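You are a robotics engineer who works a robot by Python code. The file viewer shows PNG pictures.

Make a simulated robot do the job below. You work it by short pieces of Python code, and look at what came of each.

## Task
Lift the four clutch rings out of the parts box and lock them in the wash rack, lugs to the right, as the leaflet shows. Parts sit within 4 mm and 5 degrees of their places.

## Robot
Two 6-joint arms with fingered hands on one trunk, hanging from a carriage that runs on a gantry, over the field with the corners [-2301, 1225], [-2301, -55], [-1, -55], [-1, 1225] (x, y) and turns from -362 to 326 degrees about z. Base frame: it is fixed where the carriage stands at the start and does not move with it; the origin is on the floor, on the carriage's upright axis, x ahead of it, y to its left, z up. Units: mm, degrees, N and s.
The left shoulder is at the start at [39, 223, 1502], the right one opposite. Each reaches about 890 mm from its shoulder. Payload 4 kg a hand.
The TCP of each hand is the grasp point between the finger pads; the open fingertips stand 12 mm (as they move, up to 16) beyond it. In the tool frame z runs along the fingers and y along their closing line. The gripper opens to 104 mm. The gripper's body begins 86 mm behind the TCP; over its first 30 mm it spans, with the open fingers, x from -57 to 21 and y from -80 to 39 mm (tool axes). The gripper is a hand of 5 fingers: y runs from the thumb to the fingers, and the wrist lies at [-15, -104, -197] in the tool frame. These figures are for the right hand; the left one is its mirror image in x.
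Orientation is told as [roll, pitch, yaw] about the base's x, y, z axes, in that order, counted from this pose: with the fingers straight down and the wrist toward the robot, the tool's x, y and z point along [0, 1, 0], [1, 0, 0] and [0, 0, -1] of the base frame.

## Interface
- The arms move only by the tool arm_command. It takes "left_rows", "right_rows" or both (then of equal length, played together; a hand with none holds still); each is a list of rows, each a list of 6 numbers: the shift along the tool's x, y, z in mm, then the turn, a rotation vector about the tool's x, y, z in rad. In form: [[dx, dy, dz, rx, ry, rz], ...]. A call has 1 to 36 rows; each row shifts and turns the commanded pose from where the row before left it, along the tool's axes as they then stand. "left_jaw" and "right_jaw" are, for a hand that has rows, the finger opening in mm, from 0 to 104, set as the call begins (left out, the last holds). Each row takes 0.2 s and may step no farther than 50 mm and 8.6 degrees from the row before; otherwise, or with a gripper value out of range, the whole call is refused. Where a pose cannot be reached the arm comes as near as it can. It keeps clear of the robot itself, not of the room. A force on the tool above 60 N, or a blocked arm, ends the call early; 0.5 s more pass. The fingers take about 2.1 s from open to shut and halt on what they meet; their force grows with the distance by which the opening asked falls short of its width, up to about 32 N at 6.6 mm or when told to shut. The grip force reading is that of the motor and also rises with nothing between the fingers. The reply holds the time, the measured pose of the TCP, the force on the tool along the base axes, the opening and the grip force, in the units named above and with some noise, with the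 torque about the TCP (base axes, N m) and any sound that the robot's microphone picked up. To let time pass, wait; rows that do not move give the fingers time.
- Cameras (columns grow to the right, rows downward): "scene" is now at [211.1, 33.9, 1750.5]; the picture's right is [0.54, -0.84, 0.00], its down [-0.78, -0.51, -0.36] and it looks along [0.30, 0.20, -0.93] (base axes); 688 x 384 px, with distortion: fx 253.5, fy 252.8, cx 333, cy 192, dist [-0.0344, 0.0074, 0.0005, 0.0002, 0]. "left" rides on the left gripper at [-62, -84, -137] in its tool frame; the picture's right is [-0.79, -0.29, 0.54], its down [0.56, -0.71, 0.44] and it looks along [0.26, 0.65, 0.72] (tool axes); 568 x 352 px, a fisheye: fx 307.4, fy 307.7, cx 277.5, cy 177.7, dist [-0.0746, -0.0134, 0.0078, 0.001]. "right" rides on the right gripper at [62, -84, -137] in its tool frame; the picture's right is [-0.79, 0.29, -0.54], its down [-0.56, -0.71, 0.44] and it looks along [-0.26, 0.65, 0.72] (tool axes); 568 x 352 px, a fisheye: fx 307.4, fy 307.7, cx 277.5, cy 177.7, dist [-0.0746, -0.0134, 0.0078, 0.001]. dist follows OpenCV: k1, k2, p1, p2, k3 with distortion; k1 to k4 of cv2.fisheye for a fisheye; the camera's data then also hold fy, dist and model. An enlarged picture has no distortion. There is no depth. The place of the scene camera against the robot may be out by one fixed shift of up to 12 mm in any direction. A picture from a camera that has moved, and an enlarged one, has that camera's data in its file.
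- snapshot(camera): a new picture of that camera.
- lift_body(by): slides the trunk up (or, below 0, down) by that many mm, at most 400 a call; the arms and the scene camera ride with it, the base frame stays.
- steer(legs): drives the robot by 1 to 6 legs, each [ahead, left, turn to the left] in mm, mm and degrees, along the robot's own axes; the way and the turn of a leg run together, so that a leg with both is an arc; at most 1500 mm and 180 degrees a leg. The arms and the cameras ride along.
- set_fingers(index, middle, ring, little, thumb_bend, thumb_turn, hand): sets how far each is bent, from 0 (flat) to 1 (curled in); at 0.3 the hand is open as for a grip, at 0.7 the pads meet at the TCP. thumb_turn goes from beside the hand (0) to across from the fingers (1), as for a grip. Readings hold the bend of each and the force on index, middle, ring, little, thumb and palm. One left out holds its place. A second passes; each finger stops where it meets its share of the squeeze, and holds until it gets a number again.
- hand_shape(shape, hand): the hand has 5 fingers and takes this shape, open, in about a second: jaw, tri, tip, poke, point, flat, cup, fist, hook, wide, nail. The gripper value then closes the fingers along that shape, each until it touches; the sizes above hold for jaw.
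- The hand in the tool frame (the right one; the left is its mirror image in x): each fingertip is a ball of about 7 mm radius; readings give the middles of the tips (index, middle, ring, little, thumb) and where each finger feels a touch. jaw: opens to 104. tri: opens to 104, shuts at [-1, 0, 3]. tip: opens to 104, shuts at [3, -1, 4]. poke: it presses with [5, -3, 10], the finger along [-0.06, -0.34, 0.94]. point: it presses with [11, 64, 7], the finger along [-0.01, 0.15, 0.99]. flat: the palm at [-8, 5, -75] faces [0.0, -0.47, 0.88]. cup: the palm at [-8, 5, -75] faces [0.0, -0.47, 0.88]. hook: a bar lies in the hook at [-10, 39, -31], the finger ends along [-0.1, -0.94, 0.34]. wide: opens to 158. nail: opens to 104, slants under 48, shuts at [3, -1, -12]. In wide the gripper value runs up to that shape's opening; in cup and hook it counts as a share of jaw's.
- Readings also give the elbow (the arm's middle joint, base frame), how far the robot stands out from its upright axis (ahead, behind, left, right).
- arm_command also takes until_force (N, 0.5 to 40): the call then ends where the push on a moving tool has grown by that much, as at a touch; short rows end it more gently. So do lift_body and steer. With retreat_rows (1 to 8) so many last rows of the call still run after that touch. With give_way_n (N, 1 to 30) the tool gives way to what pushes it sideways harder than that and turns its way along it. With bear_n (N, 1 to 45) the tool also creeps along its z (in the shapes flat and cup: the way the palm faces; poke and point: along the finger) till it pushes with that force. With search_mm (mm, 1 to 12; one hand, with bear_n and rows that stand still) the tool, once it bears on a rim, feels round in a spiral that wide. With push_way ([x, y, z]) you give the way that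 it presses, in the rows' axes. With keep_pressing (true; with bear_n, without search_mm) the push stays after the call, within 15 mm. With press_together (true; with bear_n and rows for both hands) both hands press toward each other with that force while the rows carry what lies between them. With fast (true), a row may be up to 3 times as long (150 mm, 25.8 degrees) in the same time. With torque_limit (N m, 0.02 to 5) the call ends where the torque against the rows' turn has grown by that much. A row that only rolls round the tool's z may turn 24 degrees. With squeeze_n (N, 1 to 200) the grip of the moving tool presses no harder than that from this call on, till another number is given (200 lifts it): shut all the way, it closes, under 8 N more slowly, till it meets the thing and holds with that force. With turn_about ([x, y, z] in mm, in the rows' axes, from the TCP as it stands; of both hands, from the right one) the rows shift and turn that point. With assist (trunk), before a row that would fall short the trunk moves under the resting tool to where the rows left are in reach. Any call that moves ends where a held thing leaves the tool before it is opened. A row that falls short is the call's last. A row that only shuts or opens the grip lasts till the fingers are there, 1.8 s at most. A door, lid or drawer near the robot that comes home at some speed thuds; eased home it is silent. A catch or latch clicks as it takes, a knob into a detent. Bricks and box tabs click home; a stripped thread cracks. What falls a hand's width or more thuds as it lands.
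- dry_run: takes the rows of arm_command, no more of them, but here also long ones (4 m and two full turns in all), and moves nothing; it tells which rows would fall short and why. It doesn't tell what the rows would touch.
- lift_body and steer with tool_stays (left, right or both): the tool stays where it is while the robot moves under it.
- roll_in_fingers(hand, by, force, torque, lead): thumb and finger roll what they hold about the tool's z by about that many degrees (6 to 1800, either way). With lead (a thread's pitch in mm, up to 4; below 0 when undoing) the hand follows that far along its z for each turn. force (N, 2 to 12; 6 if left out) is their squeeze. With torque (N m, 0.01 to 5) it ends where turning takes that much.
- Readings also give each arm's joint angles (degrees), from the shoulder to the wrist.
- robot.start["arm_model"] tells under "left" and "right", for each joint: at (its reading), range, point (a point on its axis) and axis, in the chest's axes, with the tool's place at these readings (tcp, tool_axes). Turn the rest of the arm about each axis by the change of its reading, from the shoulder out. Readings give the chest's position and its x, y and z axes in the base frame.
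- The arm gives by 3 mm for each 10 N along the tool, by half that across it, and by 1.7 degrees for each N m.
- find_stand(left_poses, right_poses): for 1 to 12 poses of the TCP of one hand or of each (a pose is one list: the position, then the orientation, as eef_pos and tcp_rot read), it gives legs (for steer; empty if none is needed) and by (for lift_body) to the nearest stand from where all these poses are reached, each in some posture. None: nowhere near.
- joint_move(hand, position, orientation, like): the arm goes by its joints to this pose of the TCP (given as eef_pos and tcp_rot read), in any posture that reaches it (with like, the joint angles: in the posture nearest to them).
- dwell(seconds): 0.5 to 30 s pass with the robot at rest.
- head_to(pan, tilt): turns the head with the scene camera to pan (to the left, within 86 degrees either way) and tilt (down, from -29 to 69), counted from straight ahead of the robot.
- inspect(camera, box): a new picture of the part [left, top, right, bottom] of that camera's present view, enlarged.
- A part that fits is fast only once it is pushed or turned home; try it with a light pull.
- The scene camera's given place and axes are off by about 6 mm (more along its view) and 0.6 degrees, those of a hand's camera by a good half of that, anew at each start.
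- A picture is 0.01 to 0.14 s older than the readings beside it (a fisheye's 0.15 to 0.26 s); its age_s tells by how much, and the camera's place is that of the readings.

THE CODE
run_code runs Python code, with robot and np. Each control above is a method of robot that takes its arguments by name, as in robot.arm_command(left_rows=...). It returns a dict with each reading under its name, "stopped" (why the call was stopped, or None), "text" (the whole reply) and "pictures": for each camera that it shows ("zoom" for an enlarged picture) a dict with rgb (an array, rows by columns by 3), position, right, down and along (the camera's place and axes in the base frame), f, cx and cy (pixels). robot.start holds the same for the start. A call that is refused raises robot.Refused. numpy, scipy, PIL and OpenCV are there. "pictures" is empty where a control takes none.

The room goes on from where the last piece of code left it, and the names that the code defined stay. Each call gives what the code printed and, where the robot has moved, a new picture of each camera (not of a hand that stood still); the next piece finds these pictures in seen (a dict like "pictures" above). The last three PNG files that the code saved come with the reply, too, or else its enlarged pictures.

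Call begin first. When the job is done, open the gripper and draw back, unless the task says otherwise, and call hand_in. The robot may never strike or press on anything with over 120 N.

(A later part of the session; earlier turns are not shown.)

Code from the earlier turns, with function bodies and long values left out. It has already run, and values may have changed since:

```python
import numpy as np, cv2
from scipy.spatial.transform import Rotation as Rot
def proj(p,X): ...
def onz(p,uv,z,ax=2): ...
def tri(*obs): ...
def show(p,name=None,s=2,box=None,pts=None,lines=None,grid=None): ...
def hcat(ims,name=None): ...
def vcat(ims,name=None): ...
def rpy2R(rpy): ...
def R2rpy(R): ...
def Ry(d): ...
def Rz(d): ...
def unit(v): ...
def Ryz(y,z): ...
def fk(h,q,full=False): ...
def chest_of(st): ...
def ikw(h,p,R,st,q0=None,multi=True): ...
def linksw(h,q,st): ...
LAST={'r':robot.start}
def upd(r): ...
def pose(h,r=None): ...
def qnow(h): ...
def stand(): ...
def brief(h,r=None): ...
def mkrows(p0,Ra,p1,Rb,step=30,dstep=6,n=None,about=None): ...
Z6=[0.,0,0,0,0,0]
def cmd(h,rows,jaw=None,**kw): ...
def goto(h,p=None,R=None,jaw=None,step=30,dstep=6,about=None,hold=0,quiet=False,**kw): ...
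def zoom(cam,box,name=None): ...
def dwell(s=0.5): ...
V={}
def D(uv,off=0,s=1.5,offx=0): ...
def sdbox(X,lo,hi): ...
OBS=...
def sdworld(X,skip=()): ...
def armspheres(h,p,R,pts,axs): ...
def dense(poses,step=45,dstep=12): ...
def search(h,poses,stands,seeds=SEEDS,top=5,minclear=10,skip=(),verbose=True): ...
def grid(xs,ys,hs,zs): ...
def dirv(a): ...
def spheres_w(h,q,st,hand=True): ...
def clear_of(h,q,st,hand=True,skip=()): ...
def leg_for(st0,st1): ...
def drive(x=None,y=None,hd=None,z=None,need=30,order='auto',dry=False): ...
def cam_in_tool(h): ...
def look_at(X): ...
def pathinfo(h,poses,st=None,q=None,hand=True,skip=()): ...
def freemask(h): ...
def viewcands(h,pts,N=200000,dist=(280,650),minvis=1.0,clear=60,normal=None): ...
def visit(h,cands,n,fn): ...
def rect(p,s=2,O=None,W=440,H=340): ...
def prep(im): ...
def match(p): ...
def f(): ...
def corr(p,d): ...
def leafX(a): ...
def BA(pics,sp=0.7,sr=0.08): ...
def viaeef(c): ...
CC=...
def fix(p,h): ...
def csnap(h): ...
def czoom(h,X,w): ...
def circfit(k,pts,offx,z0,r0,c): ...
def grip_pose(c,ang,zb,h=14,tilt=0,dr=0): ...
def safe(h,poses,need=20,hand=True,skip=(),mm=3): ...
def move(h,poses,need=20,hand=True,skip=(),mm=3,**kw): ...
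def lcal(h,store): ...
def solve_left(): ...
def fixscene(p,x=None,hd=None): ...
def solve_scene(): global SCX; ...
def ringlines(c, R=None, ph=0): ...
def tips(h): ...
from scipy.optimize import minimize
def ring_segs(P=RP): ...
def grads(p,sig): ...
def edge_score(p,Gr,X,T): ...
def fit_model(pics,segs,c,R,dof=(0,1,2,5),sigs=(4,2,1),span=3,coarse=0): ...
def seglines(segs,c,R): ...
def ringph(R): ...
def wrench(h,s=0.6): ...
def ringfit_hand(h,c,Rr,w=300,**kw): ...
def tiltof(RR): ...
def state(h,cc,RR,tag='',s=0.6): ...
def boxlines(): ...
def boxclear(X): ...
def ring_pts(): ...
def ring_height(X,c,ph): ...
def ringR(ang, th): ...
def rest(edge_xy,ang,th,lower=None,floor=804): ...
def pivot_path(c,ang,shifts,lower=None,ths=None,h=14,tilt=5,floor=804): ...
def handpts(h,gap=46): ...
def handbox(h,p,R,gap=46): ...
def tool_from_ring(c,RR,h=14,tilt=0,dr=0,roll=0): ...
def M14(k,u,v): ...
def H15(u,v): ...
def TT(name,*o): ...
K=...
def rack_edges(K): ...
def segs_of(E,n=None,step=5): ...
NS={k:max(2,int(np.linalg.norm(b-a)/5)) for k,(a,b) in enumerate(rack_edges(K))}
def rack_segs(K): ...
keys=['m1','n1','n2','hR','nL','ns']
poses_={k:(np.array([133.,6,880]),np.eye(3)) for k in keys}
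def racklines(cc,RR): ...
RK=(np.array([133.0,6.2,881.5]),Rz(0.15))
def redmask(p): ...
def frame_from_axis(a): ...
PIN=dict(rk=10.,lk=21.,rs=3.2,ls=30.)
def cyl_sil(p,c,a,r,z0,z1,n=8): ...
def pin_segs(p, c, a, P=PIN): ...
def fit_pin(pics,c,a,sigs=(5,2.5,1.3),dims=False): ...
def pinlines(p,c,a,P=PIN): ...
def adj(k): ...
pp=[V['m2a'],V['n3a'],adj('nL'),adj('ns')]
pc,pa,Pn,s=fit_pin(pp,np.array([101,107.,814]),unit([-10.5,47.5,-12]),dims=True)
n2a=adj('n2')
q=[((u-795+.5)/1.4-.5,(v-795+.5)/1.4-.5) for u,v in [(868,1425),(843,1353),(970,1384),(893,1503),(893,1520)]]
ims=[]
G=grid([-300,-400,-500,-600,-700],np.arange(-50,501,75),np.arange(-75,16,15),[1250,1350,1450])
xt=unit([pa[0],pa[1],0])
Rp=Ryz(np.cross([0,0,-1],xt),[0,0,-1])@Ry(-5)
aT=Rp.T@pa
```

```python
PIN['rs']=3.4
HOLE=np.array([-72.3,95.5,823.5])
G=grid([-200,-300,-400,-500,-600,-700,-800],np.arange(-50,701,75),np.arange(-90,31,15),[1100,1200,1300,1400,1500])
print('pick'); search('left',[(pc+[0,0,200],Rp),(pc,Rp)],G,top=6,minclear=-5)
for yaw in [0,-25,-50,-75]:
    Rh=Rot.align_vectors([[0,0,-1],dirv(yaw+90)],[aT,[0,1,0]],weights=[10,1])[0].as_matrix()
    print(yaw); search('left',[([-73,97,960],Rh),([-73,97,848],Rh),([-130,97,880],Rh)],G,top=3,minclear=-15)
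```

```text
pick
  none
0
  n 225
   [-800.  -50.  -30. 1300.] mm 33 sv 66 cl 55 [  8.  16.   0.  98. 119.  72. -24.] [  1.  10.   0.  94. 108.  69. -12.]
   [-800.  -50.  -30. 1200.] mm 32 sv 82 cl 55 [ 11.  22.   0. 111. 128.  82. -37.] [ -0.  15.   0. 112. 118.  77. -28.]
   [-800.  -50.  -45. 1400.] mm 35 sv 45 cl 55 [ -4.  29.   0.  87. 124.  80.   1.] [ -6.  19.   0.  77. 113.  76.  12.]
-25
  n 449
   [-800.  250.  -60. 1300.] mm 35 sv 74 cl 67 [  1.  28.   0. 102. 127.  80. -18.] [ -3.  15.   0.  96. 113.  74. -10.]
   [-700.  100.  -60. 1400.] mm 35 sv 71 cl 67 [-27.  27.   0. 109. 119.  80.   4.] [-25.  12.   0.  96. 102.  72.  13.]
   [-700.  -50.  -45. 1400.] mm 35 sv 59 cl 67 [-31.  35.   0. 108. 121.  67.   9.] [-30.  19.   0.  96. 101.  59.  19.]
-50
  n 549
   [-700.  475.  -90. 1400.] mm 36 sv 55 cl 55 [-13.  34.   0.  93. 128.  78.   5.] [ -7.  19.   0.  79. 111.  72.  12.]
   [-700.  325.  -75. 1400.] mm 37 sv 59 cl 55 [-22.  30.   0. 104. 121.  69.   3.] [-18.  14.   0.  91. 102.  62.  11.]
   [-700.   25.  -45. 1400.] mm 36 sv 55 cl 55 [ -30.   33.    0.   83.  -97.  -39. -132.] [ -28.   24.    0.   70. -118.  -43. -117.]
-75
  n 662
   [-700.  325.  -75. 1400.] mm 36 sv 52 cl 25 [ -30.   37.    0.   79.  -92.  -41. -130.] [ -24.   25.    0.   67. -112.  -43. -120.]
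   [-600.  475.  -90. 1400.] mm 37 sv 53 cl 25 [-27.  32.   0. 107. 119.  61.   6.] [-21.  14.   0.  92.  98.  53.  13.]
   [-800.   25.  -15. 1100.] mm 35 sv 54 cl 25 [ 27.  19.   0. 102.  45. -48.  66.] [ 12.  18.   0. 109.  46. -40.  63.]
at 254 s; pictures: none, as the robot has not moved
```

```python
OBS['rack']=([-17,-75,800],[283,89,889]); OBS['eye1']=([265,-21,880],[277,33,924]); OBS['eye0']=([-11,-21,880],[1,33,924])
print('pick'); search('left',[(pc+[0,0,200],Rp),(pc,Rp)],G,top=8,minclear=0)
for yaw in [-25,-50,-75]:
    Rh=Rot.align_vectors([[0,0,-1],dirv(yaw+90)],[aT,[0,1,0]],weights=[10,1])[0].as_matrix()
    print(yaw); search('left',[(pc+[0,0,120],Rp),(pc,Rp),(pc+[0,20,200],Rp),([-73,97,990],Rh),([-73,97,848],Rh),([-110,110,880],Rh)],G,top=3,minclear=0)
print(qnow('left'))
```

```text
pick
  n 552
   [-600.  250.  -75. 1500.] mm 37 sv 57 cl 18 [-23.  51.   0.  97.  11. -74. 109.] [  4.  26.   0.  39. -18. -39. 105.]
   [-600.  100.  -60. 1500.] mm 42 sv 53 cl 18 [-23.  50.   0.  99.   8. -68.  98.] [  1.  25.   0.  44. -19. -33.  94.]
   [-700.  175.  -60. 1400.] mm 36 sv 61 cl 18 [  7.  47.   0.  86.  13. -79.  76.] [ 19.  29.   0.  40.  -8. -44.  76.]
   [-600.   25.  -45. 1400.] mm 34 sv 57 cl 18 [ -7.  47.   0. 108.  13. -81.  76.] [  0.  25.   0.  71.  -7. -51.  70.]
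   [-700.  -50.  -45. 1400.] mm 38 sv 53 cl 12 [  0.  56.   0.  86.  25. -66.  66.] [ 18.  33.   0.  40.   6. -34.  54.]
   [-500.   25.  -45. 1500.] mm 34 sv 57 cl 18 [-19.  30.   0. 110.  -6. -73.  78.] [ -7.  15.   0.  62. -27. -37.  86.]
   [-700.   25.  -45. 1400.] mm 34 sv 54 cl 13 [ 14.  41.   0.  83.  12. -74.  59.] [ 24.  26.   0.  36.  -5. -36.  59.]
   [-600.  -50.  -30. 1400.] mm 34 sv 77 cl 11 [ 12.  28.   0.  97.   4. -81.  49.] [ 14.  17.   0.  61.  -8. -45.  52.]
-25
  n 23
   [-800.  175.  -45. 1100.] mm 14 sv 41 cl 11 [ 72.  23.   0.  38. -13. -79.  41.] [  5.   6.   0. 104. -65. -64. 150.]
   [-800.  -50.  -30. 1100.] mm 14 sv 18 cl 16 [ 75.  24.   0.  32.  -4. -73.  25.] [ -7.  27.   0. 112. -45. -55. 155.]
   [-800.  100.  -45. 1100.] mm 11 sv 53 cl 12 [ 64.  31.   0.  51.  -4. -84.  37.] [ -5.  20.   0. 112. -55. -68. 155.]
-50
  n 19
   [-800.  175.  -45. 1100.] mm 19 sv 41 cl 11 [ 72.  23.   0.  38. -13. -79.  41.] [ -7.  25.   0. 113. -41. -47. 148.]
   [-700.  -50.  -15. 1100.] mm 14 sv 70 cl 16 [ 64.   5.   0.  59.  -9. -87.  25.] [ -9.  16.   0. 125.  -5. -33. 106.]
   [-800.  325.  -60. 1100.] mm 12 sv 18 cl 13 [ 76.  29.   0.  26. -18. -76.  50.] [ -1.  23.   0. 108. -48. -58. 153.]
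-75
  n 41
   [-700.  175.  -30. 1200.] mm 23 sv 45 cl 11 [ 55.   1.   0.  55. -22. -80.  44.] [ -9.   5.   0. 114.  20. -22.  71.]
   [-700.   25.  -15. 1200.] mm 21 sv 41 cl 12 [ 58.  -2.   0.  51. -17. -75.  33.] [ -6.  19.   0. 112.  55. -27.  51.]
   [-700.  100.  -30. 1200.] mm 20 sv 34 cl 11 [ 49.   9.   0.  67. -14. -85.  39.] [-17.  20.   0. 115.  16. -13.  88.]
[  0.2  36.6   0.  129.5  61.5 -76.9 -20.8]
at 254 s; pictures: none, as the robot has not moved
```

```python
def handclear(h,p,R,gap):
    S,r=handpts(h,gap); d=sdworld(S@R.T+p,skip=('table',))-r; k=np.argmin(d); return round(d[k],1),S[k]
for lean in [0,5,9,13]:
    Rp=Ryz(np.cross([0,0,-1],xt),[0,0,-1])@Ry(-lean); print(lean,handclear('left',pc+[0,3,2],Rp,36))
Rp=Ryz(np.cross([0,0,-1],xt),[0,0,-1])@Ry(-7)
st=stand(); c,C=chest_of(st)
move('right',[(c+C@[430,-300,-380],C@rpy2R([0,-10,0])),(c+C@[440,-260,-330],C@rpy2R([0,-10,50]))])
drive(-620,150,-50,1450)
upd(robot.hand_shape(shape='tip',hand='left'))
look_at([50,100,850])
LV_=[]
for tp,rp in [([-80,200,1080],[0,-10,-30]),([30,230,1000],[20,0,-20]),([-20,130,1080],[0,-15,10]),([90,150,1020],[0,0,25])]:
    move('left',[(tp,rpy2R(rp))],jaw=38); dwell(0.6); z=czoom('left',[110,20,870],230); LV_.append(z)
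    cc,RR,s=fit_model([z],rack_segs(K),*RK,sigs=(4,2,1.2)); print(cc,ringph(RR),s)
hcat([show(z,s=0.7,lines=racklines(*RK)) for z in LV_],'a.png')
```

```text
0 (np.float64(-7.3), array([  0., -42., -75.]))
5 (np.float64(-1.0), array([  0., -42., -75.]))
9 (np.float64(3.9), array([  0., -42., -75.]))
13 (np.float64(5.8), array([ -0., -39., -18.]))
path {'q': array([  0.1,  36.6,   0. , 129.4,  61.6, -76.8, -21. ]), 'mm': 11, 'cl': 125, 'sv': 54}
right t=258 stop: None pos [ -45.1   38.  1166.1] rot [  0.4 -10.   50.1] F [-0.1  0.2  0.1] M [-0.01 -0.03  0.02] gap 70.8 grip 0.0 ff [0.  0.1 0.  0.1 0.1 0. ] q [  0.   36.9   0.  129.1  62.1 -76.7 -21. ]
   > right joints allow a turn about the tool's z of: [70.0, -60.0]
drive clearance 210
stand [-619.4   151.5   -49.99 1451.  ]
path None
Traceback (most recent call last):
  File "code46", line 14, in <module>
    move('left',[(tp,rpy2R(rp))],jaw=38); dwell(0.6); z=czoom('left',[110,20,870],230); LV_.append(z)
    ~~~~^^^^^^^^^^^^^^^^^^^^^^^^^^^^^^^^
  File "code28", line 7, in move
    safe(h,poses,need,hand,skip,mm)
    ~~~~^^^^^^^^^^^^^^^^^^^^^^^^^^^
  File "code28", line 5, in safe
    if not inf or inf['cl']<need or inf['mm']<mm: raise RuntimeError('path not ok')
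                                                  ^^^^^^^^^^^^^^^^^^^^^^^^^^^^^^^^^
RuntimeError: path not ok
at 266 s; pictures: scene, right, left
```

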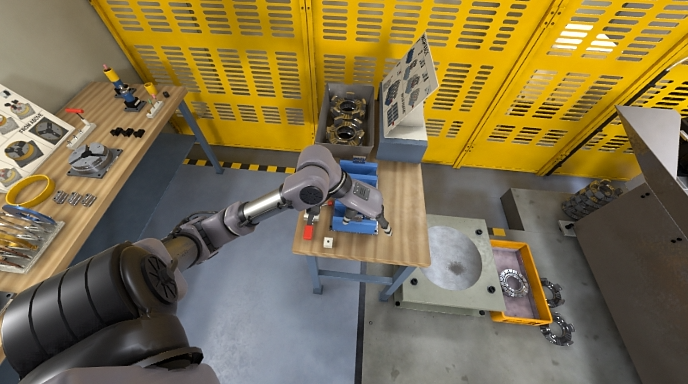

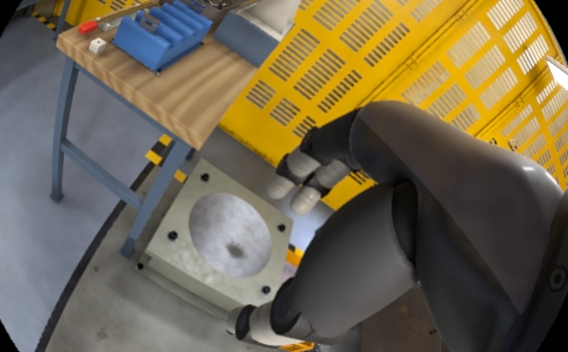

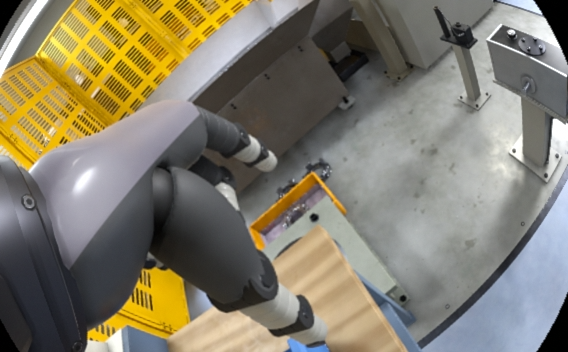

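```python
dwell(0.5); PL=csnap('left'); PLz=fix(zoom('left',[430,0,568,190]),'left')
upd(robot.head_to(pan=-55,tilt=40)); dwell(0.5); PS=csnap('scene')
hcat([show(PS,s=1.6,grid=50),show(PL,s=2,box=[400,0,568,250],grid=20)],'a.png')
print(onz(PL,(533,160),0),onz(PL,(474,100),0))
```

```text
[-1015.41  -323.46     0.  ] [-1144.31  -861.61     0.  ]
at 270 s; pictures: scene, a.png
```

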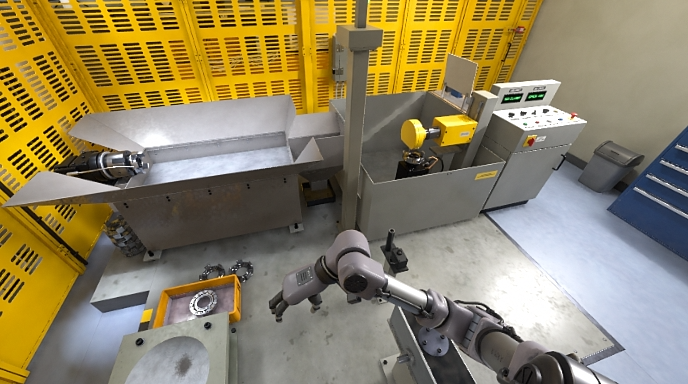

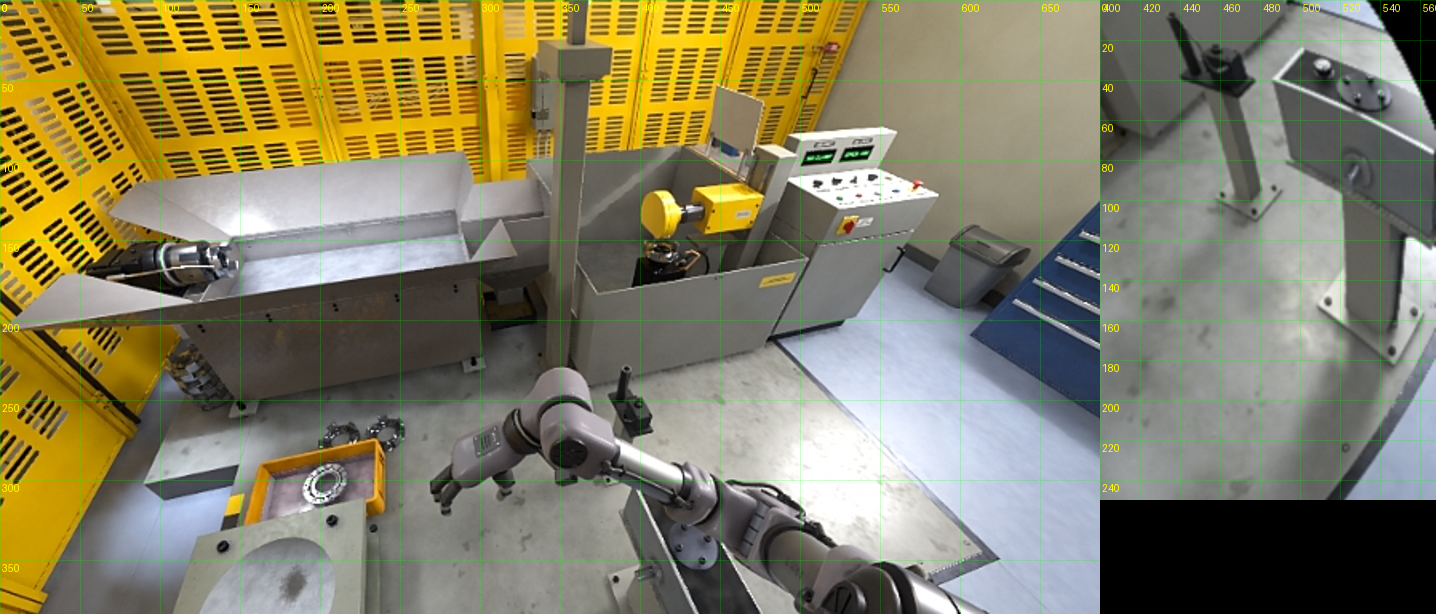

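```python
print(tri((PS,(694/1.6,545/1.6)),(PL,(400+(1364-1100)/2,91/2))))
print(tri((PS,(626/1.6,369/1.6)),(PL,(400+(1171-1100)/2,15/2))))
OBS['ped1']=([-1200,-560,0],[-850,-80,950]); OBS['ped2']=([-1250,-1000,0],[-950,-700,1000]); OBS['mach']=([-3000,-3000,0],[1100,-950,1300])
print('right clearance',clear_of('right',qnow('right'),stand()), linksw('right',qnow('right'),stand())[3])
for tp,rp in [([-20,180,1100],[0,-10,-40]),([30,230,1000],[20,0,-20]),([0,160,1080],[0,-15,10]),([90,150,1020],[0,0,25])]:
    print(pathinfo('left',[(tp,rpy2R(rp))]))
```

```text
(array([-1045.14,  -323.35,   625.32]), [0.0, 0.0])
(array([-1144.  ,  -931.31,   600.93]), [0.2, 0.2])
right clearance 154.93609587872788 [-902.78 -177.54 1174.94]
None
{'q': array([-21.1,  42.9,   0. , 110.2,  -0.7, -71.2,  46. ]), 'mm': 12, 'cl': 127, 'sv': 38}
{'q': array([-11.7,  24.8,   0. , 120.5, -23.6, -86.9,  66.8]), 'mm': 9, 'cl': 170, 'sv': 40}
{'q': array([  7.9,  28.2,   0. ,  92.2,  -7.4, -89.6,  73. ]), 'mm': 14, 'cl': 126, 'sv': 53}
at 270 s; pictures: none, as the robot has not moved
```

```python
OBS['ped1']=([-1200,-560,0],[-850,-80,700]); OBS['ped2']=([-1250,-1000,0],[-950,-700,700])
look_at([50,100,850])
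LV_=[]
for tp,rp in [([30,230,1000],[20,0,-20]),([90,60,1080],[0,-10,-40]),([0,160,1080],[0,-15,10]),([110,150,1020],[0,0,25])]:
    try: move('left',[(tp,rpy2R(rp))],jaw=38)
    except RuntimeError as e: print(e); continue
    dwell(0.6); z=czoom('left',[110,20,870],230); LV_.append(z)
    cc,RR,s=fit_model([z],rack_segs(K),*RK,sigs=(4,2,1.2)); print(cc,ringph(RR),s)
hcat([show(z,s=0.7,lines=racklines(*RK)) for z in LV_],'a.png')
```

```text
path {'q': array([-21.1,  42.9,   0. , 110.2,  -0.7, -71.2,  46. ]), 'mm': 12, 'cl': 127, 'sv': 38}
left t=276 stop: None pos [  28.7  229.7 1000.9] rot [ 20.1  -0.2 -19.8] F [-0.2 -0.4  0.9] M [ 0.02 -0.02  0.  ] gap 38.3 grip 0.1 ff [0. 0. 0. 0. 0. 0.] q [-21.1  42.9   0.  110.5  -1.  -71.5  46.2]
   > left joints allow a turn about the tool's z of: [130.0, -90.0]
[130.98   6.79 880.55] 0.03218481835744548 0.7632653518849286
path {'q': array([  1.4,  41.1,   0. , 105. ,  25.3, -58.6,  23. ]), 'mm': 33, 'cl': 142, 'sv': 62}
left t=278 stop: None pos [  92.4   58.3 1079.9] rot [ -0.2  -9.9 -39.8] F [-0.1  0.2  0.2] M [-0.03  0.02  0.01] gap 38.3 grip 0.0 ff [0.  0.  0.  0.1 0.  0. ] q [  2.1  40.9   0.  104.5  25.5 -58.8  22.7]
   > left joints allow a turn about the tool's z of: [110.0, -120.0]
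[131.95   6.69 880.08] 0.1608546745046039 0.7655734444275726
path {'q': array([-11.7,  24.8,   0. , 120.5, -23.6, -86.9,  66.8]), 'mm': 24, 'cl': 154, 'sv': 67}
left t=281 stop: None pos [  -0.5  163.4 1080.4] rot [  0.1 -15.1   9.6] F [-0.1  0.1  0.7] M [0.   0.   0.02] gap 38.3 grip 0.1 ff [0.1 0.1 0.  0.1 0.  0. ] q [-12.4  25.7   0.  121.  -23.  -86.9  67.2]
   > left joints allow a turn about the tool's z of: [40.0, -50.0]
[131.38   6.13 881.1 ] 0.08230002431218088 0.817872437969784
path {'q': array([ 10.8,  28.9,   0. ,  87.7,  -6.7, -87.5,  71.9]), 'mm': 26, 'cl': 127, 'sv': 73}
left t=283 stop: None pos [ 110.5  148.4 1019.7] rot [-0.1  0.1 25.1] F [-0.1  0.9  0.6] M [0.02 0.02 0.  ] gap 38.3 grip 0.0 ff [0.  0.  0.1 0.  0.  0. ] q [ 11.2  28.6   0.   87.5  -6.8 -87.8  71.7]
   > left joints allow a turn about the tool's z of: [160.0, -90.0]
[132.68   4.89 879.47] -0.09083218525912733 0.48313386510189515
at 283 s; pictures: scene, left, a.png
```

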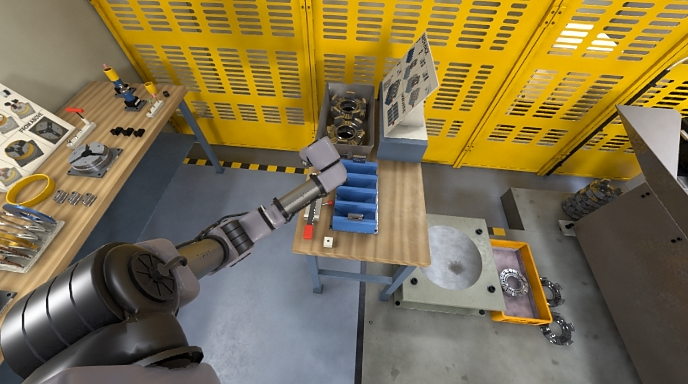

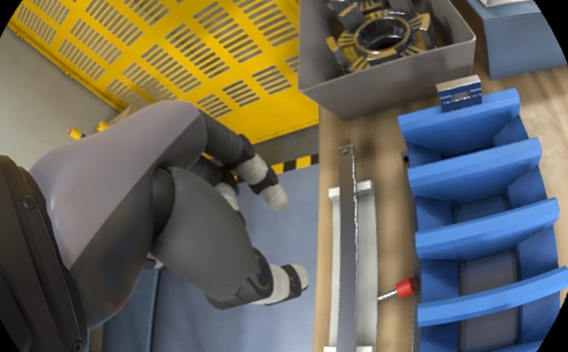

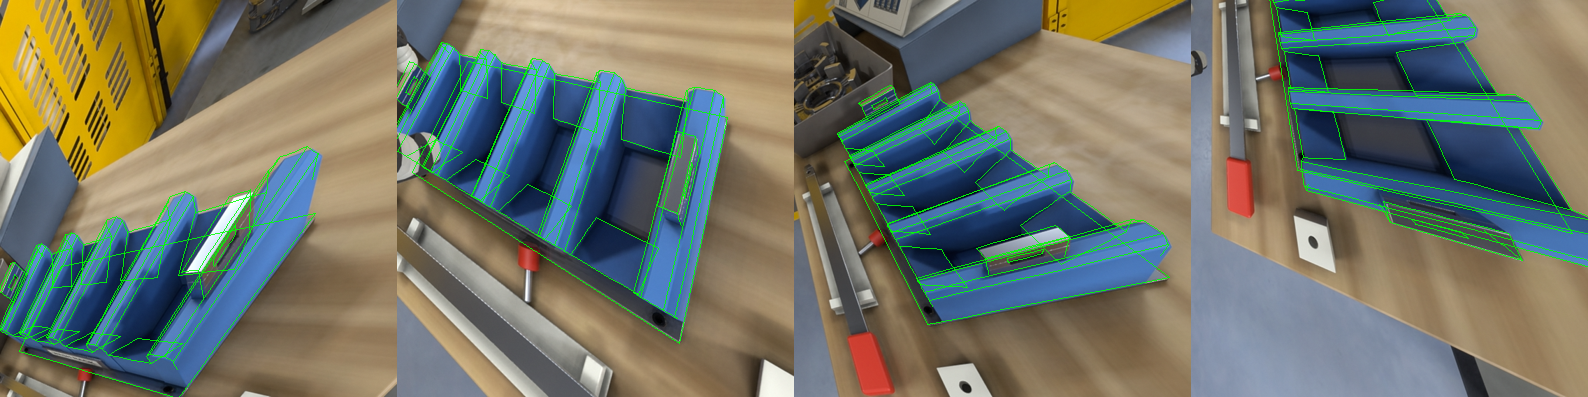

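```python
ccs=[np.array(v) for v in [[130.98,6.79,880.55],[131.95,6.69,880.08],[131.38,6.13,881.1],[132.68,4.89,879.47]]]
dl=np.mean([z['tool'][1].T@(RK[0]-[0,0,0.3]-c_) for z,c_ in zip(LV_,ccs)],0); print(dl)
CC['left']=(CC['left'][0]+dl,CC['left'][1])
Rp=Ryz(np.cross([0,0,-1],xt),[0,0,-1])@Ry(-9)
ft=np.array(LAST['r']['left_fingertips']); print(ft)
mid=np.array([-3.2,0,3.6])   # middle of the two tips in the tool frame
pp_=pc+pa*1.0-Rp@mid
move('left',[(pp_-Rp[:,2]*60,Rp)],need=0,hand=False); dwell(0.6)
z=czoom('left',pc+pa*5+[0,0,15],170)
pc2,pa2,_,s=fit_pin([z],pc,pa,sigs=(4,2)); print(pc2,pa2,s)
t,R=pose('left')
show(z,'a.png',s=1.4,lines=pinlines(z,pc,pa)+[np.array([x,x+R[:,2]*60]) for x in (tips('left')[0],tips('left')[4])],pts=tips('left'))
```

```text
[ 0.37  1.46 -0.72]
[[ -7.4  24.9   4. ]
 [ 10.   -3.9 -46.8]
 [ 26.3  -7.1 -55.2]
 [ 42.4  -9.8 -62.1]
 [  0.2 -26.9   2.7]]
path {'q': array([  7. ,  21.2,   0. ,  67.5, -11.8, -52.5,  75.4]), 'mm': 34, 'cl': 79, 'sv': 86}
left t=285 stop: None pos [ 95.8 122.9 875.9] rot [-9.1  0.2 15.9] F [ 0.1  0.3 -0.7] M [-0.01  0.01 -0.03] gap 38.3 grip 0.0 ff [0.  0.1 0.  0.1 0.  0.1] q [  6.7  21.3   0.   68.  -11.6 -52.9  75.8]
   > left joints allow a turn about the tool's z of: [110.0, -70.0]
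[100.92 107.52 812.35] [-0.25  0.91 -0.33] 0.6338754631633434
at 285 s; pictures: scene, left, a.png
```

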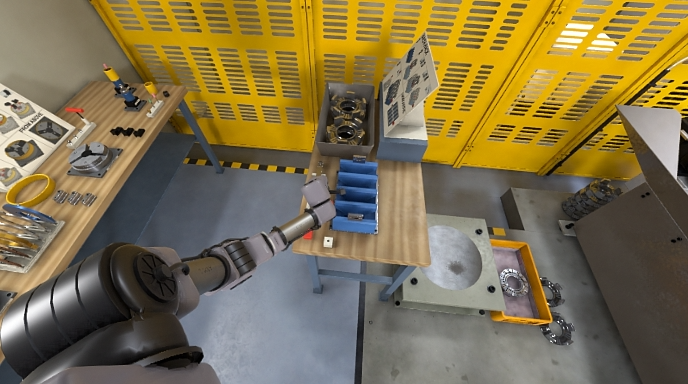

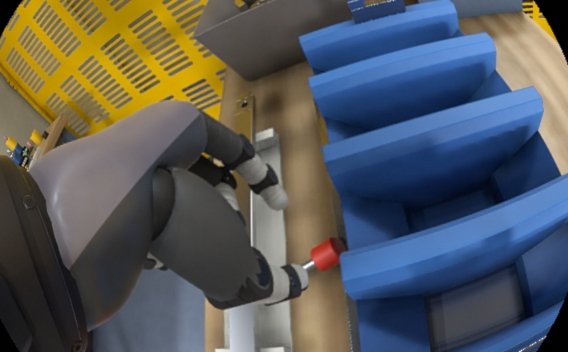

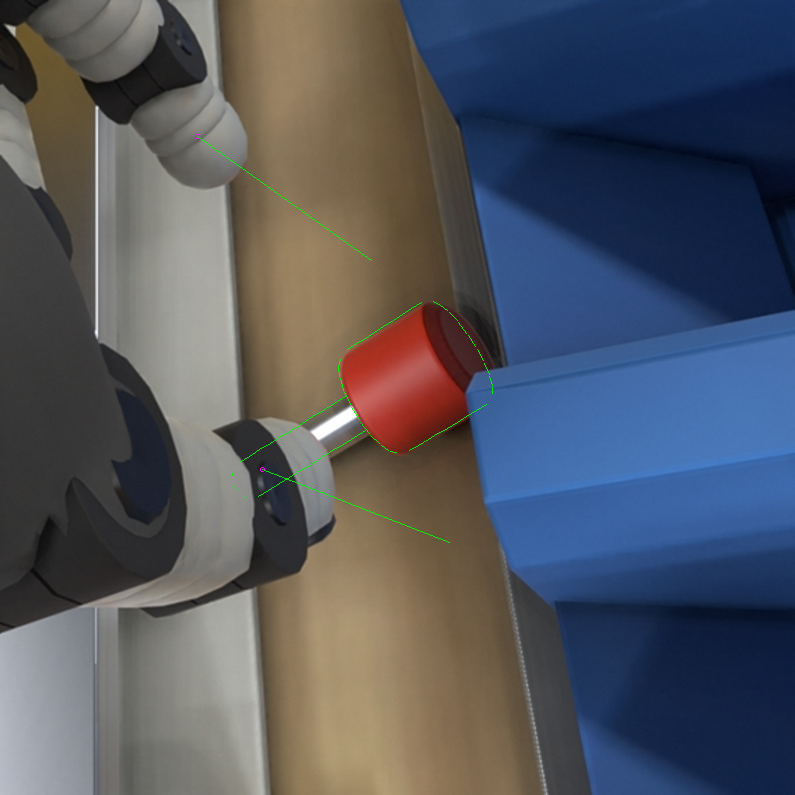

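```python
mid=np.array([-3.2,-0.8,3.6]); pp_=np.array([100.8,107.7,813.4])+pa*1.5-Rp@mid
goto('left',pp_-Rp[:,2]*25,Rp,jaw=32,step=15,hold=2)
goto('left',pp_,Rp,step=5,until_force=3)
print(np.array(tips('left'))[[0,4]])
cmd('left',[Z6]*8,jaw=0,squeeze_n=12); brief('left'); print(LAST['r']['left_fingertips'],LAST['r'].get('left_touch'))
dwell(0.5); z0=czoom('left',pc+pa*5,150)
if LAST['r']['left_finger_gap']>12:
    cmd('left',[[0,0,-6,0,0,0]]*5); brief('left')
dwell(0.5); t,R=pose('left'); z=czoom('left',t+R@[5,0,3],150)
pc3,pa3,_,s=fit_pin([z],t+R@mid-pa*1.5,pa,sigs=(5,3,1.5)); print(R.T@(pc3-t),R.T@pa3,s)
hcat([show(z0,s=1.2),show(z,s=1.2,lines=pinlines(z,pc3,pa3),pts=tips('left'))],'a.png')
```

```text
left t=286 stop: None pos [100.1 115.4 840.9] rot [-9.1  0.1 15.3] F [ 0.  -0.1  0.9] M [ 0.02  0.02 -0.01] gap 30.4 grip 0.1 ff [0.1 0.1 0.  0.  0.  0.1] q [ 10.9  19.    0.   56.2 -15.6 -45.1  77.4]
   > left joints allow a turn about the tool's z of: [90.0, -60.0]
left t=288 stop: None pos [ 98.5 112.9 815.4] rot [-9.1  0.1 15.3] F [-0.4  0.9  0.2] M [-0.01 -0.03  0.  ] gap 31.3 grip 0.1 ff [0.1 0.  0.1 0.1 0.  0. ] q [ 13.8  17.7   0.   47.1 -19.4 -39.   80.4]
   > left joints allow a turn about the tool's z of: [40.0, -40.0]
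[[121.61 111.03 812.17]
 [ 74.83 106.56 812.48]]
left t=290 stop: None pos [ 99.4 112.5 815.9] rot [-9.1  0.1 15.3] F [-1.1 -0.8  0.5] M [-0.02 -0.01  0.  ] gap 16.1 grip 11.8 ff [10.4  0.   0.1  0.1 10.4  0.1] q [ 13.9  17.7   0.   47.1 -19.4 -39.1  80.4]
   > left joints allow a turn about the tool's z of: [40.0, -40.0]
[[-7.4, 13.8, 3.9], [10.6, -1.7, -57.6], [27.3, -5.1, -64.9], [43.2, -8.0, -69.8], [1.4, -13.9, 2.9]] [[-6.2, 9.6, 2.4], None, None, None, [-0.8, -9.5, 2.9]]
left t=292 stop: None pos [ 98.5 117.  845.2] rot [-9.1  0.1 15.3] F [0.2 0.5 0.4] M [ 0.02 -0.03 -0.01] gap 16.1 grip 12.1 ff [10.6  0.   0.2  0.  10.5  0.1] q [  9.9  19.4   0.   58.5 -14.9 -46.4  77.1]
   > left joints allow a turn about the tool's z of: [90.0, -60.0]
[-5.18 -1.62  2.35] [0.95 0.11 0.28] 0.6111513748052725
at 293 s; pictures: scene, left, a.png
```

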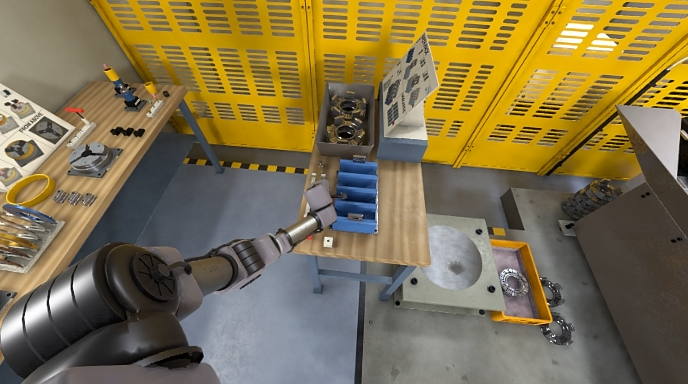

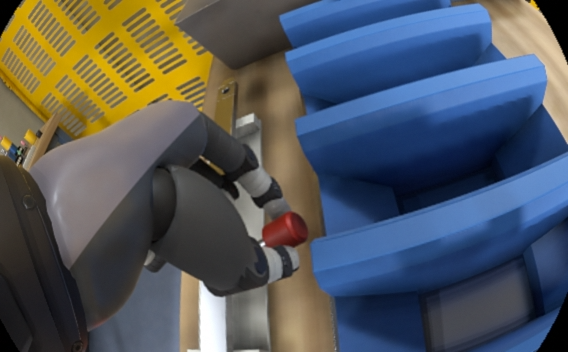

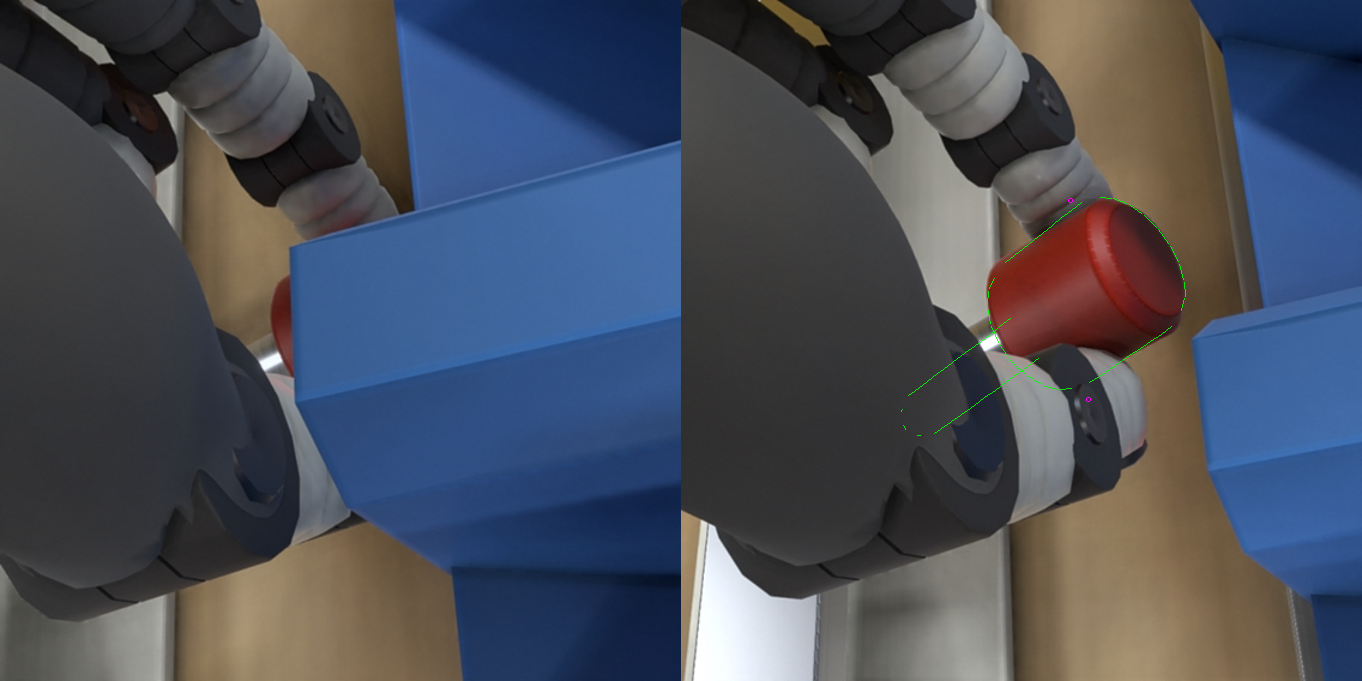

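```python
t,R=pose('left')
move('left',[(t+[-8,25,100],R),([40,150,1060],R)],need=0,hand=False)
aT=unit([0.97,0.1,0.2])
def Rhold(yaw,aT): return Rot.align_vectors([[0,0,-1],dirv(yaw+90)],[aT,[0,1,0]],weights=[100,1])[0].as_matrix()
G=grid([-550,-620,-700,-780],np.arange(-50,351,50),np.arange(-75,1,15),[1150,1200,1300,1400,1450])
for yaw in [0,-15,-30]:
    Rh=Rhold(yaw,aT); print(yaw)
    search('left',[([-73,97,1000],Rh),([-73,97,848],Rh),([-130,110,880],Rh)],G,top=4,minclear=0)
    print(' same branch'); search('left',[([-20,150,1060],R),([-73,97,1000],Rh),([-73,97,848],Rh),([-130,110,880],Rh)],G,seeds=[qnow('left')],top=3,minclear=0)
```

```text
path {'q': array([ -8.6,  39.5,   0. , 114.6,   4.7, -85.9,  81.9]), 'mm': 29, 'cl': 75, 'sv': 59}
left t=296 stop: None pos [  41.9  149.9 1060. ] rot [-9.2  0.1 15.4] F [-0.6  0.5  0. ] M [ 0.02 -0.03 -0.03] gap 16.0 grip 11.9 ff [10.2  0.   0.1  0.  10.3  0. ] q [ -8.2  39.4   0.  114.3   4.7 -86.   81.7]
   > left joints allow a turn about the tool's z of: [40.0, -40.0]
0
  n 294
   [-780.  -50.  -30. 1300.] mm 33 sv 76 cl 63 [  7.  21.   0. 110. 131.  82. -31.] [ -4.  13.   0. 102. 120.  72. -15.]
   [-780.  -50.  -30. 1400.] mm 31 sv 43 cl 63 [  5.  15.   0.  95. 122.  71. -17.] [  1.   9.   0.  79. 108.  64.   3.]
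   [-700.    0.  -45. 1450.] mm 29 sv 55 cl 63 [-12.  18.   0. 103. 120.  86.  -4.] [-12.   8.   0.  81. 107.  77.  16.]
   [-780.   50.  -45. 1400.] mm 29 sv 52 cl 63 [  2.  20.   0.  97. 124.  86. -12.] [ -1.  11.   0.  80. 112.  78.   6.]
 same branch
  n 6
   [-780.  -50.  -15. 1150.] mm 7 sv 72 cl 63 [  65.   12.    0.   74.   -1. -102.   24.] [ 10. -12.   0.  92. -78. -57. 153.]
   [-780.  -50.  -30. 1150.] mm 6 sv 49 cl 63 [  50.   40.    0.   93.   20. -109.   37.] [  0.   7.   0. 105. -65. -73. 158.]
   [-780.   50.  -30. 1150.] mm 4 sv 83 cl 63 [  57.   22.    0.   89.    1. -111.   34.] [  8.  -9.   0.  95. -80. -70. 159.]
-15
  n 404
   [-700.    0.  -45. 1450.] mm 34 sv 56 cl 72 [-21.  25.   0. 108. 125.  74.  -2.] [-19.  11.   0.  86. 104.  63.  17.]
   [-700.  -50.  -45. 1450.] mm 34 sv 57 cl 72 [-27.  33.   0. 109. 130.  75.   5.] [-24.  16.   0.  87. 108.  63.  21.]
   [-780.  100.  -45. 1400.] mm 33 sv 54 cl 72 [ -1.  20.   0. 100. 126.  73. -16.] [ -4.  10.   0.  84. 109.  64.   3.]
   [-780.   50.  -45. 1400.] mm 31 sv 59 cl 72 [ -7.  28.   0. 104. 133.  75. -12.] [-10.  15.   0.  88. 114.  64.   5.]
 same branch
  n 16
   [-780.  -50.  -15. 1150.] mm 13 sv 54 cl 71 [  65.   12.    0.   74.   -1. -102.   24.] [  5.  -7.   0. 101. -60. -45. 139.]
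   [-780.    0.  -15. 1150.] mm 7 sv 55 cl 71 [  66.    5.    0.   73.   -7. -101.   26.] [  7. -15.   0.  97. -70. -43. 142.]
   [-780.  -50.  -15. 1200.] mm 6 sv 50 cl 72 [ 58.  12.   0.  77.   0. -98.  25.] [  3.  -5.   0.  93. -68. -41. 153.]
-30
  n 473
   [-700.  150.  -60. 1450.] mm 33 sv 58 cl 72 [-23.  26.   0. 109. 126.  74.   0.] [-20.  10.   0.  87. 103.  63.  17.]
   [-700.    0.  -45. 1450.] mm 34 sv 47 cl 73 [-28.  33.   0. 110. 128.  61.   4.] [-25.  15.   0.  88. 100.  50.  22.]
   [-700.  100.  -60. 1450.] mm 32 sv 59 cl 72 [-31.  33.   0. 112. 129.  76.   7.] [-26.  14.   0.  89. 105.  63.  21.]
   [-700.   50.  -45. 1450.] mm 33 sv 46 cl 73 [-22.  25.   0. 109. 125.  59.  -4.] [-20.  10.   0.  87.  98.  49.  17.]
 same branch
  n 29
   [-780.  -50.  -15. 1200.] mm 17 sv 30 cl 72 [ 58.  12.   0.  77.   0. -98.  25.] [ -1.   2.   0.  99. -45. -30. 135.]
   [-780.    0.  -15. 1200.] mm 14 sv 31 cl 72 [ 59.   6.   0.  75.  -6. -97.  27.] [  2.  -7.   0.  96. -52. -29. 134.]
   [-780.  -50.  -15. 1150.] mm 13 sv 43 cl 72 [  65.   12.    0.   74.   -1. -102.   24.] [  2.   0.   0. 108. -35. -39. 122.]
at 296 s; pictures: scene, left
```

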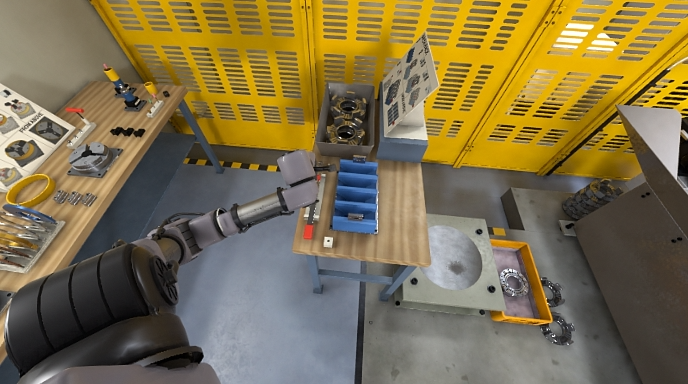

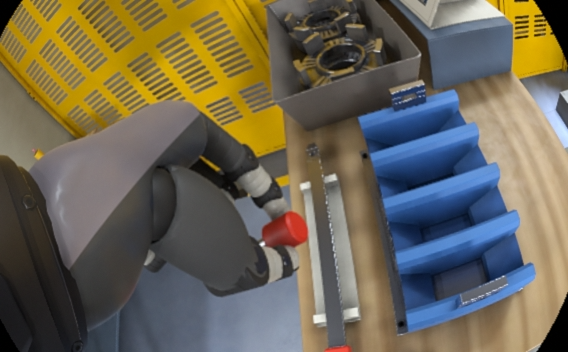

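```python
def jmove(h,p,R,like,need=40,dry=False):
    s=ikw(h,p,R,stand(),np.array(like,float),multi=False)
    if not s: raise RuntimeError('no ik')
    q1=s[0]; q0=qnow(h); cl=min(clear_of(h,q0+(q1-q0)*f,stand()) for f in np.linspace(0,1,25)); print('jmove',q0,'->',q1.round(0),'clear',round(cl))
    if dry: return
    if cl<need: raise RuntimeError('jmove not clear')
    r=upd(robot.joint_move(hand=h,position=[float(v) for v in p],orientation=[float(v) for v in R2rpy(R)],like=[float(v) for v in q1])); brief(h)
    if r['stopped']: raise RuntimeError('stopped')
drive(-770,90,-45,1430)
Rh=Rhold(-15,aT)
jmove('left',np.array([-73,97,1050.]),Rh,[-1,20,0,100,126,73,-16])
look_at([-70,97,900]); dwell(0.6)
t,R=pose('left'); zs_=czoom('scene',t,60); zr=czoom('right',t,60); zl=czoom('left',t,150)
hcat([show(zs_,s=1),show(zr,s=1),show(zl,s=0.7)],'a.png')
```

```text
drive clearance 147
stand [-771.6    90.7   -45.06 1432.3 ]
jmove [ -8.2  39.2   0.  114.1   4.6 -85.7  81.6] -> [ -3.  22.   0. 106. 129.  76. -18.] clear 105
Traceback (most recent call last):
  File "code53", line 12, in <module>
    jmove('left',np.array([-73,97,1050.]),Rh,[-1,20,0,100,126,73,-16])
    ~~~~~^^^^^^^^^^^^^^^^^^^^^^^^^^^^^^^^^^^^^^^^^^^^^^^^^^^^^^^^^^^^^
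  File "code53", line 8, in jmove
    r=upd(robot.joint_move(hand=h,position=[float(v) for v in p],orientation=[float(v) for v in R2rpy(R)],like=[float(v) for v in q1])); brief(h)
          ~~~~~~~~~~~~~~~~^^^^^^^^^^^^^^^^^^^^^^^^^^^^^^^^^^^^^^^^^^^^^^^^^^^^^^^^^^^^^^^^^^^^^^^^^^^^^^^^^^^^^^^^^^^^^^^^^^^^^^^^^^^^
Refused: it found no way there; nothing moved
at 299 s; pictures: scene, right, left
```

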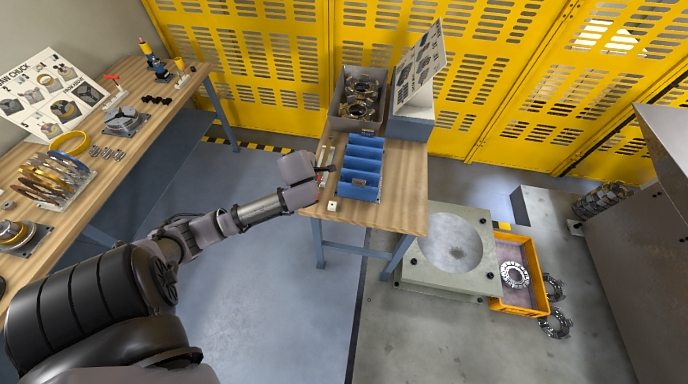

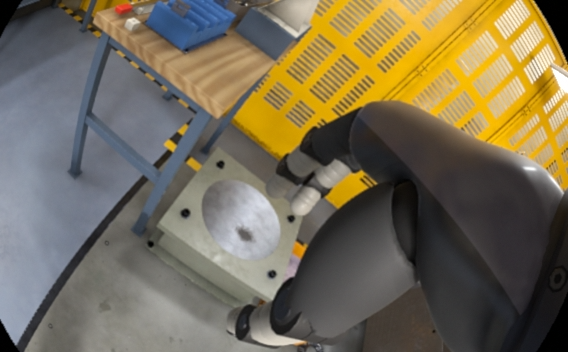

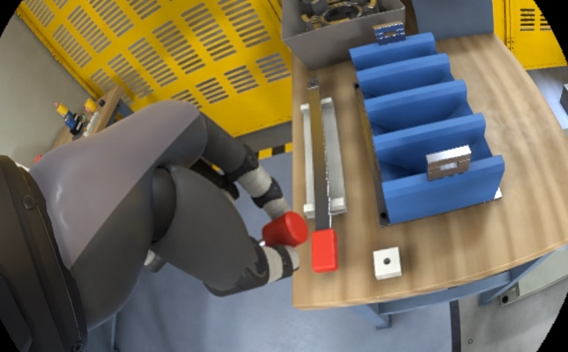

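```python
def fkw(h,q,st=None):
    c,C=chest_of(st or stand()); p,R=fk(h,q); return C@p+c,C@R
def jpath(h,q1,fs=(0.33,0.68,1.0),need=40):
    q0=qnow(h); q1=np.array(q1,float)
    for f in fs:
        q=q0+(q1-q0)*f; p,R=fkw(h,q); jmove(h,p,R,q,need)
q1=ikw('left',np.array([-73,97,1050.]),Rh,stand(),np.array([-1,20,0,100,126,73,-16.]),multi=False)[0]
print([fkw('left',qnow('left')+(q1-qnow('left'))*f)[0].round() for f in np.linspace(0,1,7)])
jpath('left',q1)
look_at([-70,97,900]); dwell(0.6)
t,R=pose('left'); zs_=czoom('scene',t,60); zr=czoom('right',t,60); zl=czoom('left',t,150)
hcat([show(zs_,s=1),show(zr,s=1),show(zl,s=0.7)],'a.png')
```

```text
[array([-113.,  145., 1040.]), array([-141.,   23., 1032.]), array([-160.,  -62., 1087.]), array([-144.,  -83., 1162.]), array([ -95.,  -41., 1199.]), array([ -55.,   34., 1157.]), array([ -73.,   97., 1050.])]
jmove [ -8.2  39.2   0.  114.1   4.6 -85.7  81.6] -> [ -7.  34.   0. 111.  46. -32.  49.] clear 104
left t=301 stop: None pos [-161.2  -61.1 1084.4] rot [-55.9  -9.  -18.5] F [-0.2  0.6  0. ] M [ 0.    0.   -0.02] gap 15.1 grip 11.7 ff [10.9  0.   0.   0.  10.9  0. ] q [ -7.   33.7   0.  111.6  45.1 -32.1  49.1]
jmove [ -7.   33.7   0.  111.6  45.1 -32.1  49.1] -> [ -5.  27.   0. 108.  89.  24.  14.] clear 158
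Traceback (most recent call last):
  File "code54", line 10, in <module>
    jpath('left',q1)
    ~~~~~^^^^^^^^^^^
  File "code54", line 7, in jpath
    q=q0+(q1-q0)*f; p,R=fkw(h,q); jmove(h,p,R,q,need)
                                  ~~~~~^^^^^^^^^^^^^^
  File "code53", line 8, in jmove
    r=upd(robot.joint_move(hand=h,position=[float(v) for v in p],orientation=[float(v) for v in R2rpy(R)],like=[float(v) for v in q1])); brief(h)
          ~~~~~~~~~~~~~~~~^^^^^^^^^^^^^^^^^^^^^^^^^^^^^^^^^^^^^^^^^^^^^^^^^^^^^^^^^^^^^^^^^^^^^^^^^^^^^^^^^^^^^^^^^^^^^^^^^^^^^^^^^^^^
Refused: it found no way there; nothing moved
at 301 s; pictures: scene, left
```

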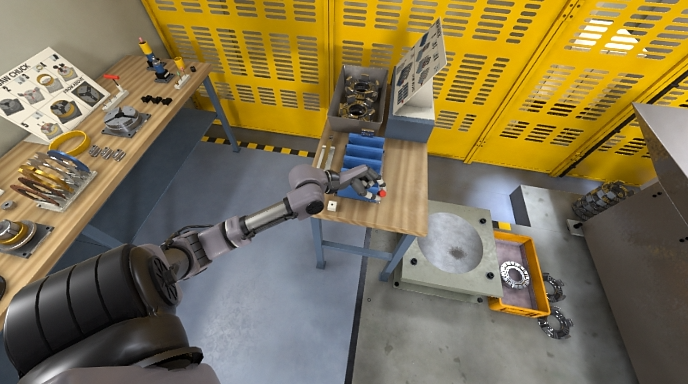

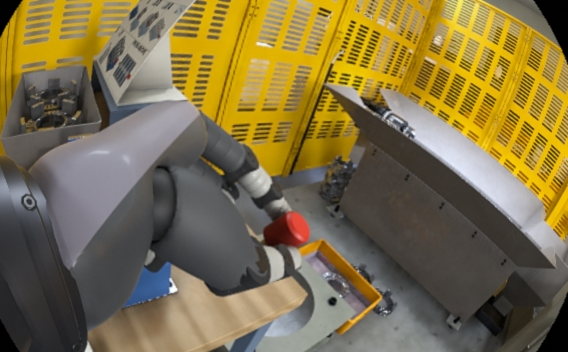

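```python
def rows_from(poses,p0=None,R=None):
    rows=[]; p=p0
    for pn,Rn in poses:
        rows.append([float(v) for v in np.r_[R.T@(pn-p),Rot.from_matrix(R.T@Rn).as_rotvec()]]); p,R=pn,Rn
    return rows
def jrows(h,q1,q0=None,n=None):
    q0=qnow(h) if q0 is None else q0; q1=np.array(q1,float); n=n or int(np.abs(q1-q0).max()/3.5)+1
    P=[fkw(h,q0+(q1-q0)*f) for f in np.linspace(0,1,n+1)]; return rows_from(P[1:],*P[0])
rows=jrows('left',q1); print(len(rows))
print(robot.dry_run(left_rows=rows[:36])['text'])
t,R=pose('left'); print(robot.dry_run(left_rows=mkrows(t,R,np.array([-73,97,1000.]),Rh))['text'])
print(robot.find_stand(left_poses=[[-73,97,1000.]+list(map(float,R2rpy(Rh))),[-73,97,850.]+list(map(float,R2rpy(Rh)))])['text'])
```

```text
31
every row is in reach
left fingertips at the last pose, as now bent (base frame): [[-63.0, 108.0, 1054.0], [-129.0, 109.0, 1052.0], [-141.0, 108.0, 1037.0], [-149.0, 106.0, 1022.0], [-73.0, 80.0, 1050.0]]
left hand would fall short: row 11, 13, 14, 15, 16 (row 11: joint 6 at its end (1 is at the shoulder); short by 8.0 mm and 3.0 degrees; another posture of the arm reaches the last pose; with assist the robot looks for a place from which the rows are in reach)
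left fingertips at the last pose, as now bent (base frame): [[-64.0, 110.0, 1006.0], [-130.0, 110.0, 1003.0], [-142.0, 110.0, 989.0], [-150.0, 107.0, 974.0], [-74.0, 82.0, 1002.0]]
legs: []
by: -200.0
at 301 s; pictures: scene
```

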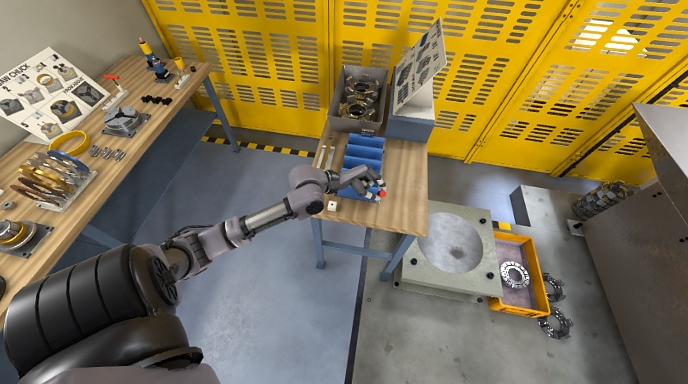

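```python
def jgo(h,q1,need=40,**kw):
    q0=qnow(h); q1=np.array(q1,float); cl=min(clear_of(h,q0+(q1-q0)*f,stand()) for f in np.linspace(0,1,25)); print('jgo clear',round(cl))
    if cl<need: raise RuntimeError('not clear')
    rows=jrows(h,q1)
    for i in range(0,len(rows),36):
        txt=robot.dry_run(**{h+'_rows':rows[i:i+36]})['text']
        if 'every row is in reach' not in txt: print(txt); raise RuntimeError('dry run')
        r=cmd(h,rows[i:i+36],**kw)
        if r['stopped']: brief(h); raise RuntimeError('stopped')
    brief(h)
jgo('left',q1)
print(robot.dry_run(left_rows=[[float(v) for v in np.r_[pose('left')[1].T@[0,0,-40],0,0,0]]]*5)['text'])
look_at([-70,97,900]); dwell(0.6)
t,R=pose('left'); zs_=czoom('scene',t,60); zr=czoom('right',t,60); zl=czoom('left',t,150)
hcat([show(zs_,s=1),show(zr,s=1),show(zl,s=0.7)],'a.png')
```

```text
jgo clear 130
left t=308 stop: None pos [ -71.9   95.6 1049. ] rot [-78.    6.   74.8] F [0.5 0.1 0.4] M [0. 0. 0.] gap 14.8 grip 11.9 ff [10.8  0.   0.   0.  10.8  0. ] q [ -3.3  22.3   0.  106.1 129.5  76.2 -18.1]
   > left joints allow a turn about the tool's z of: [170.0, -30.0]
every row is in reach
left fingertips at the last pose, as now bent (base frame): [[-63.0, 107.0, 854.0], [-129.0, 109.0, 852.0], [-141.0, 108.0, 837.0], [-149.0, 106.0, 822.0], [-73.0, 80.0, 850.0]]
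at 310 s; pictures: scene, left, a.png
```

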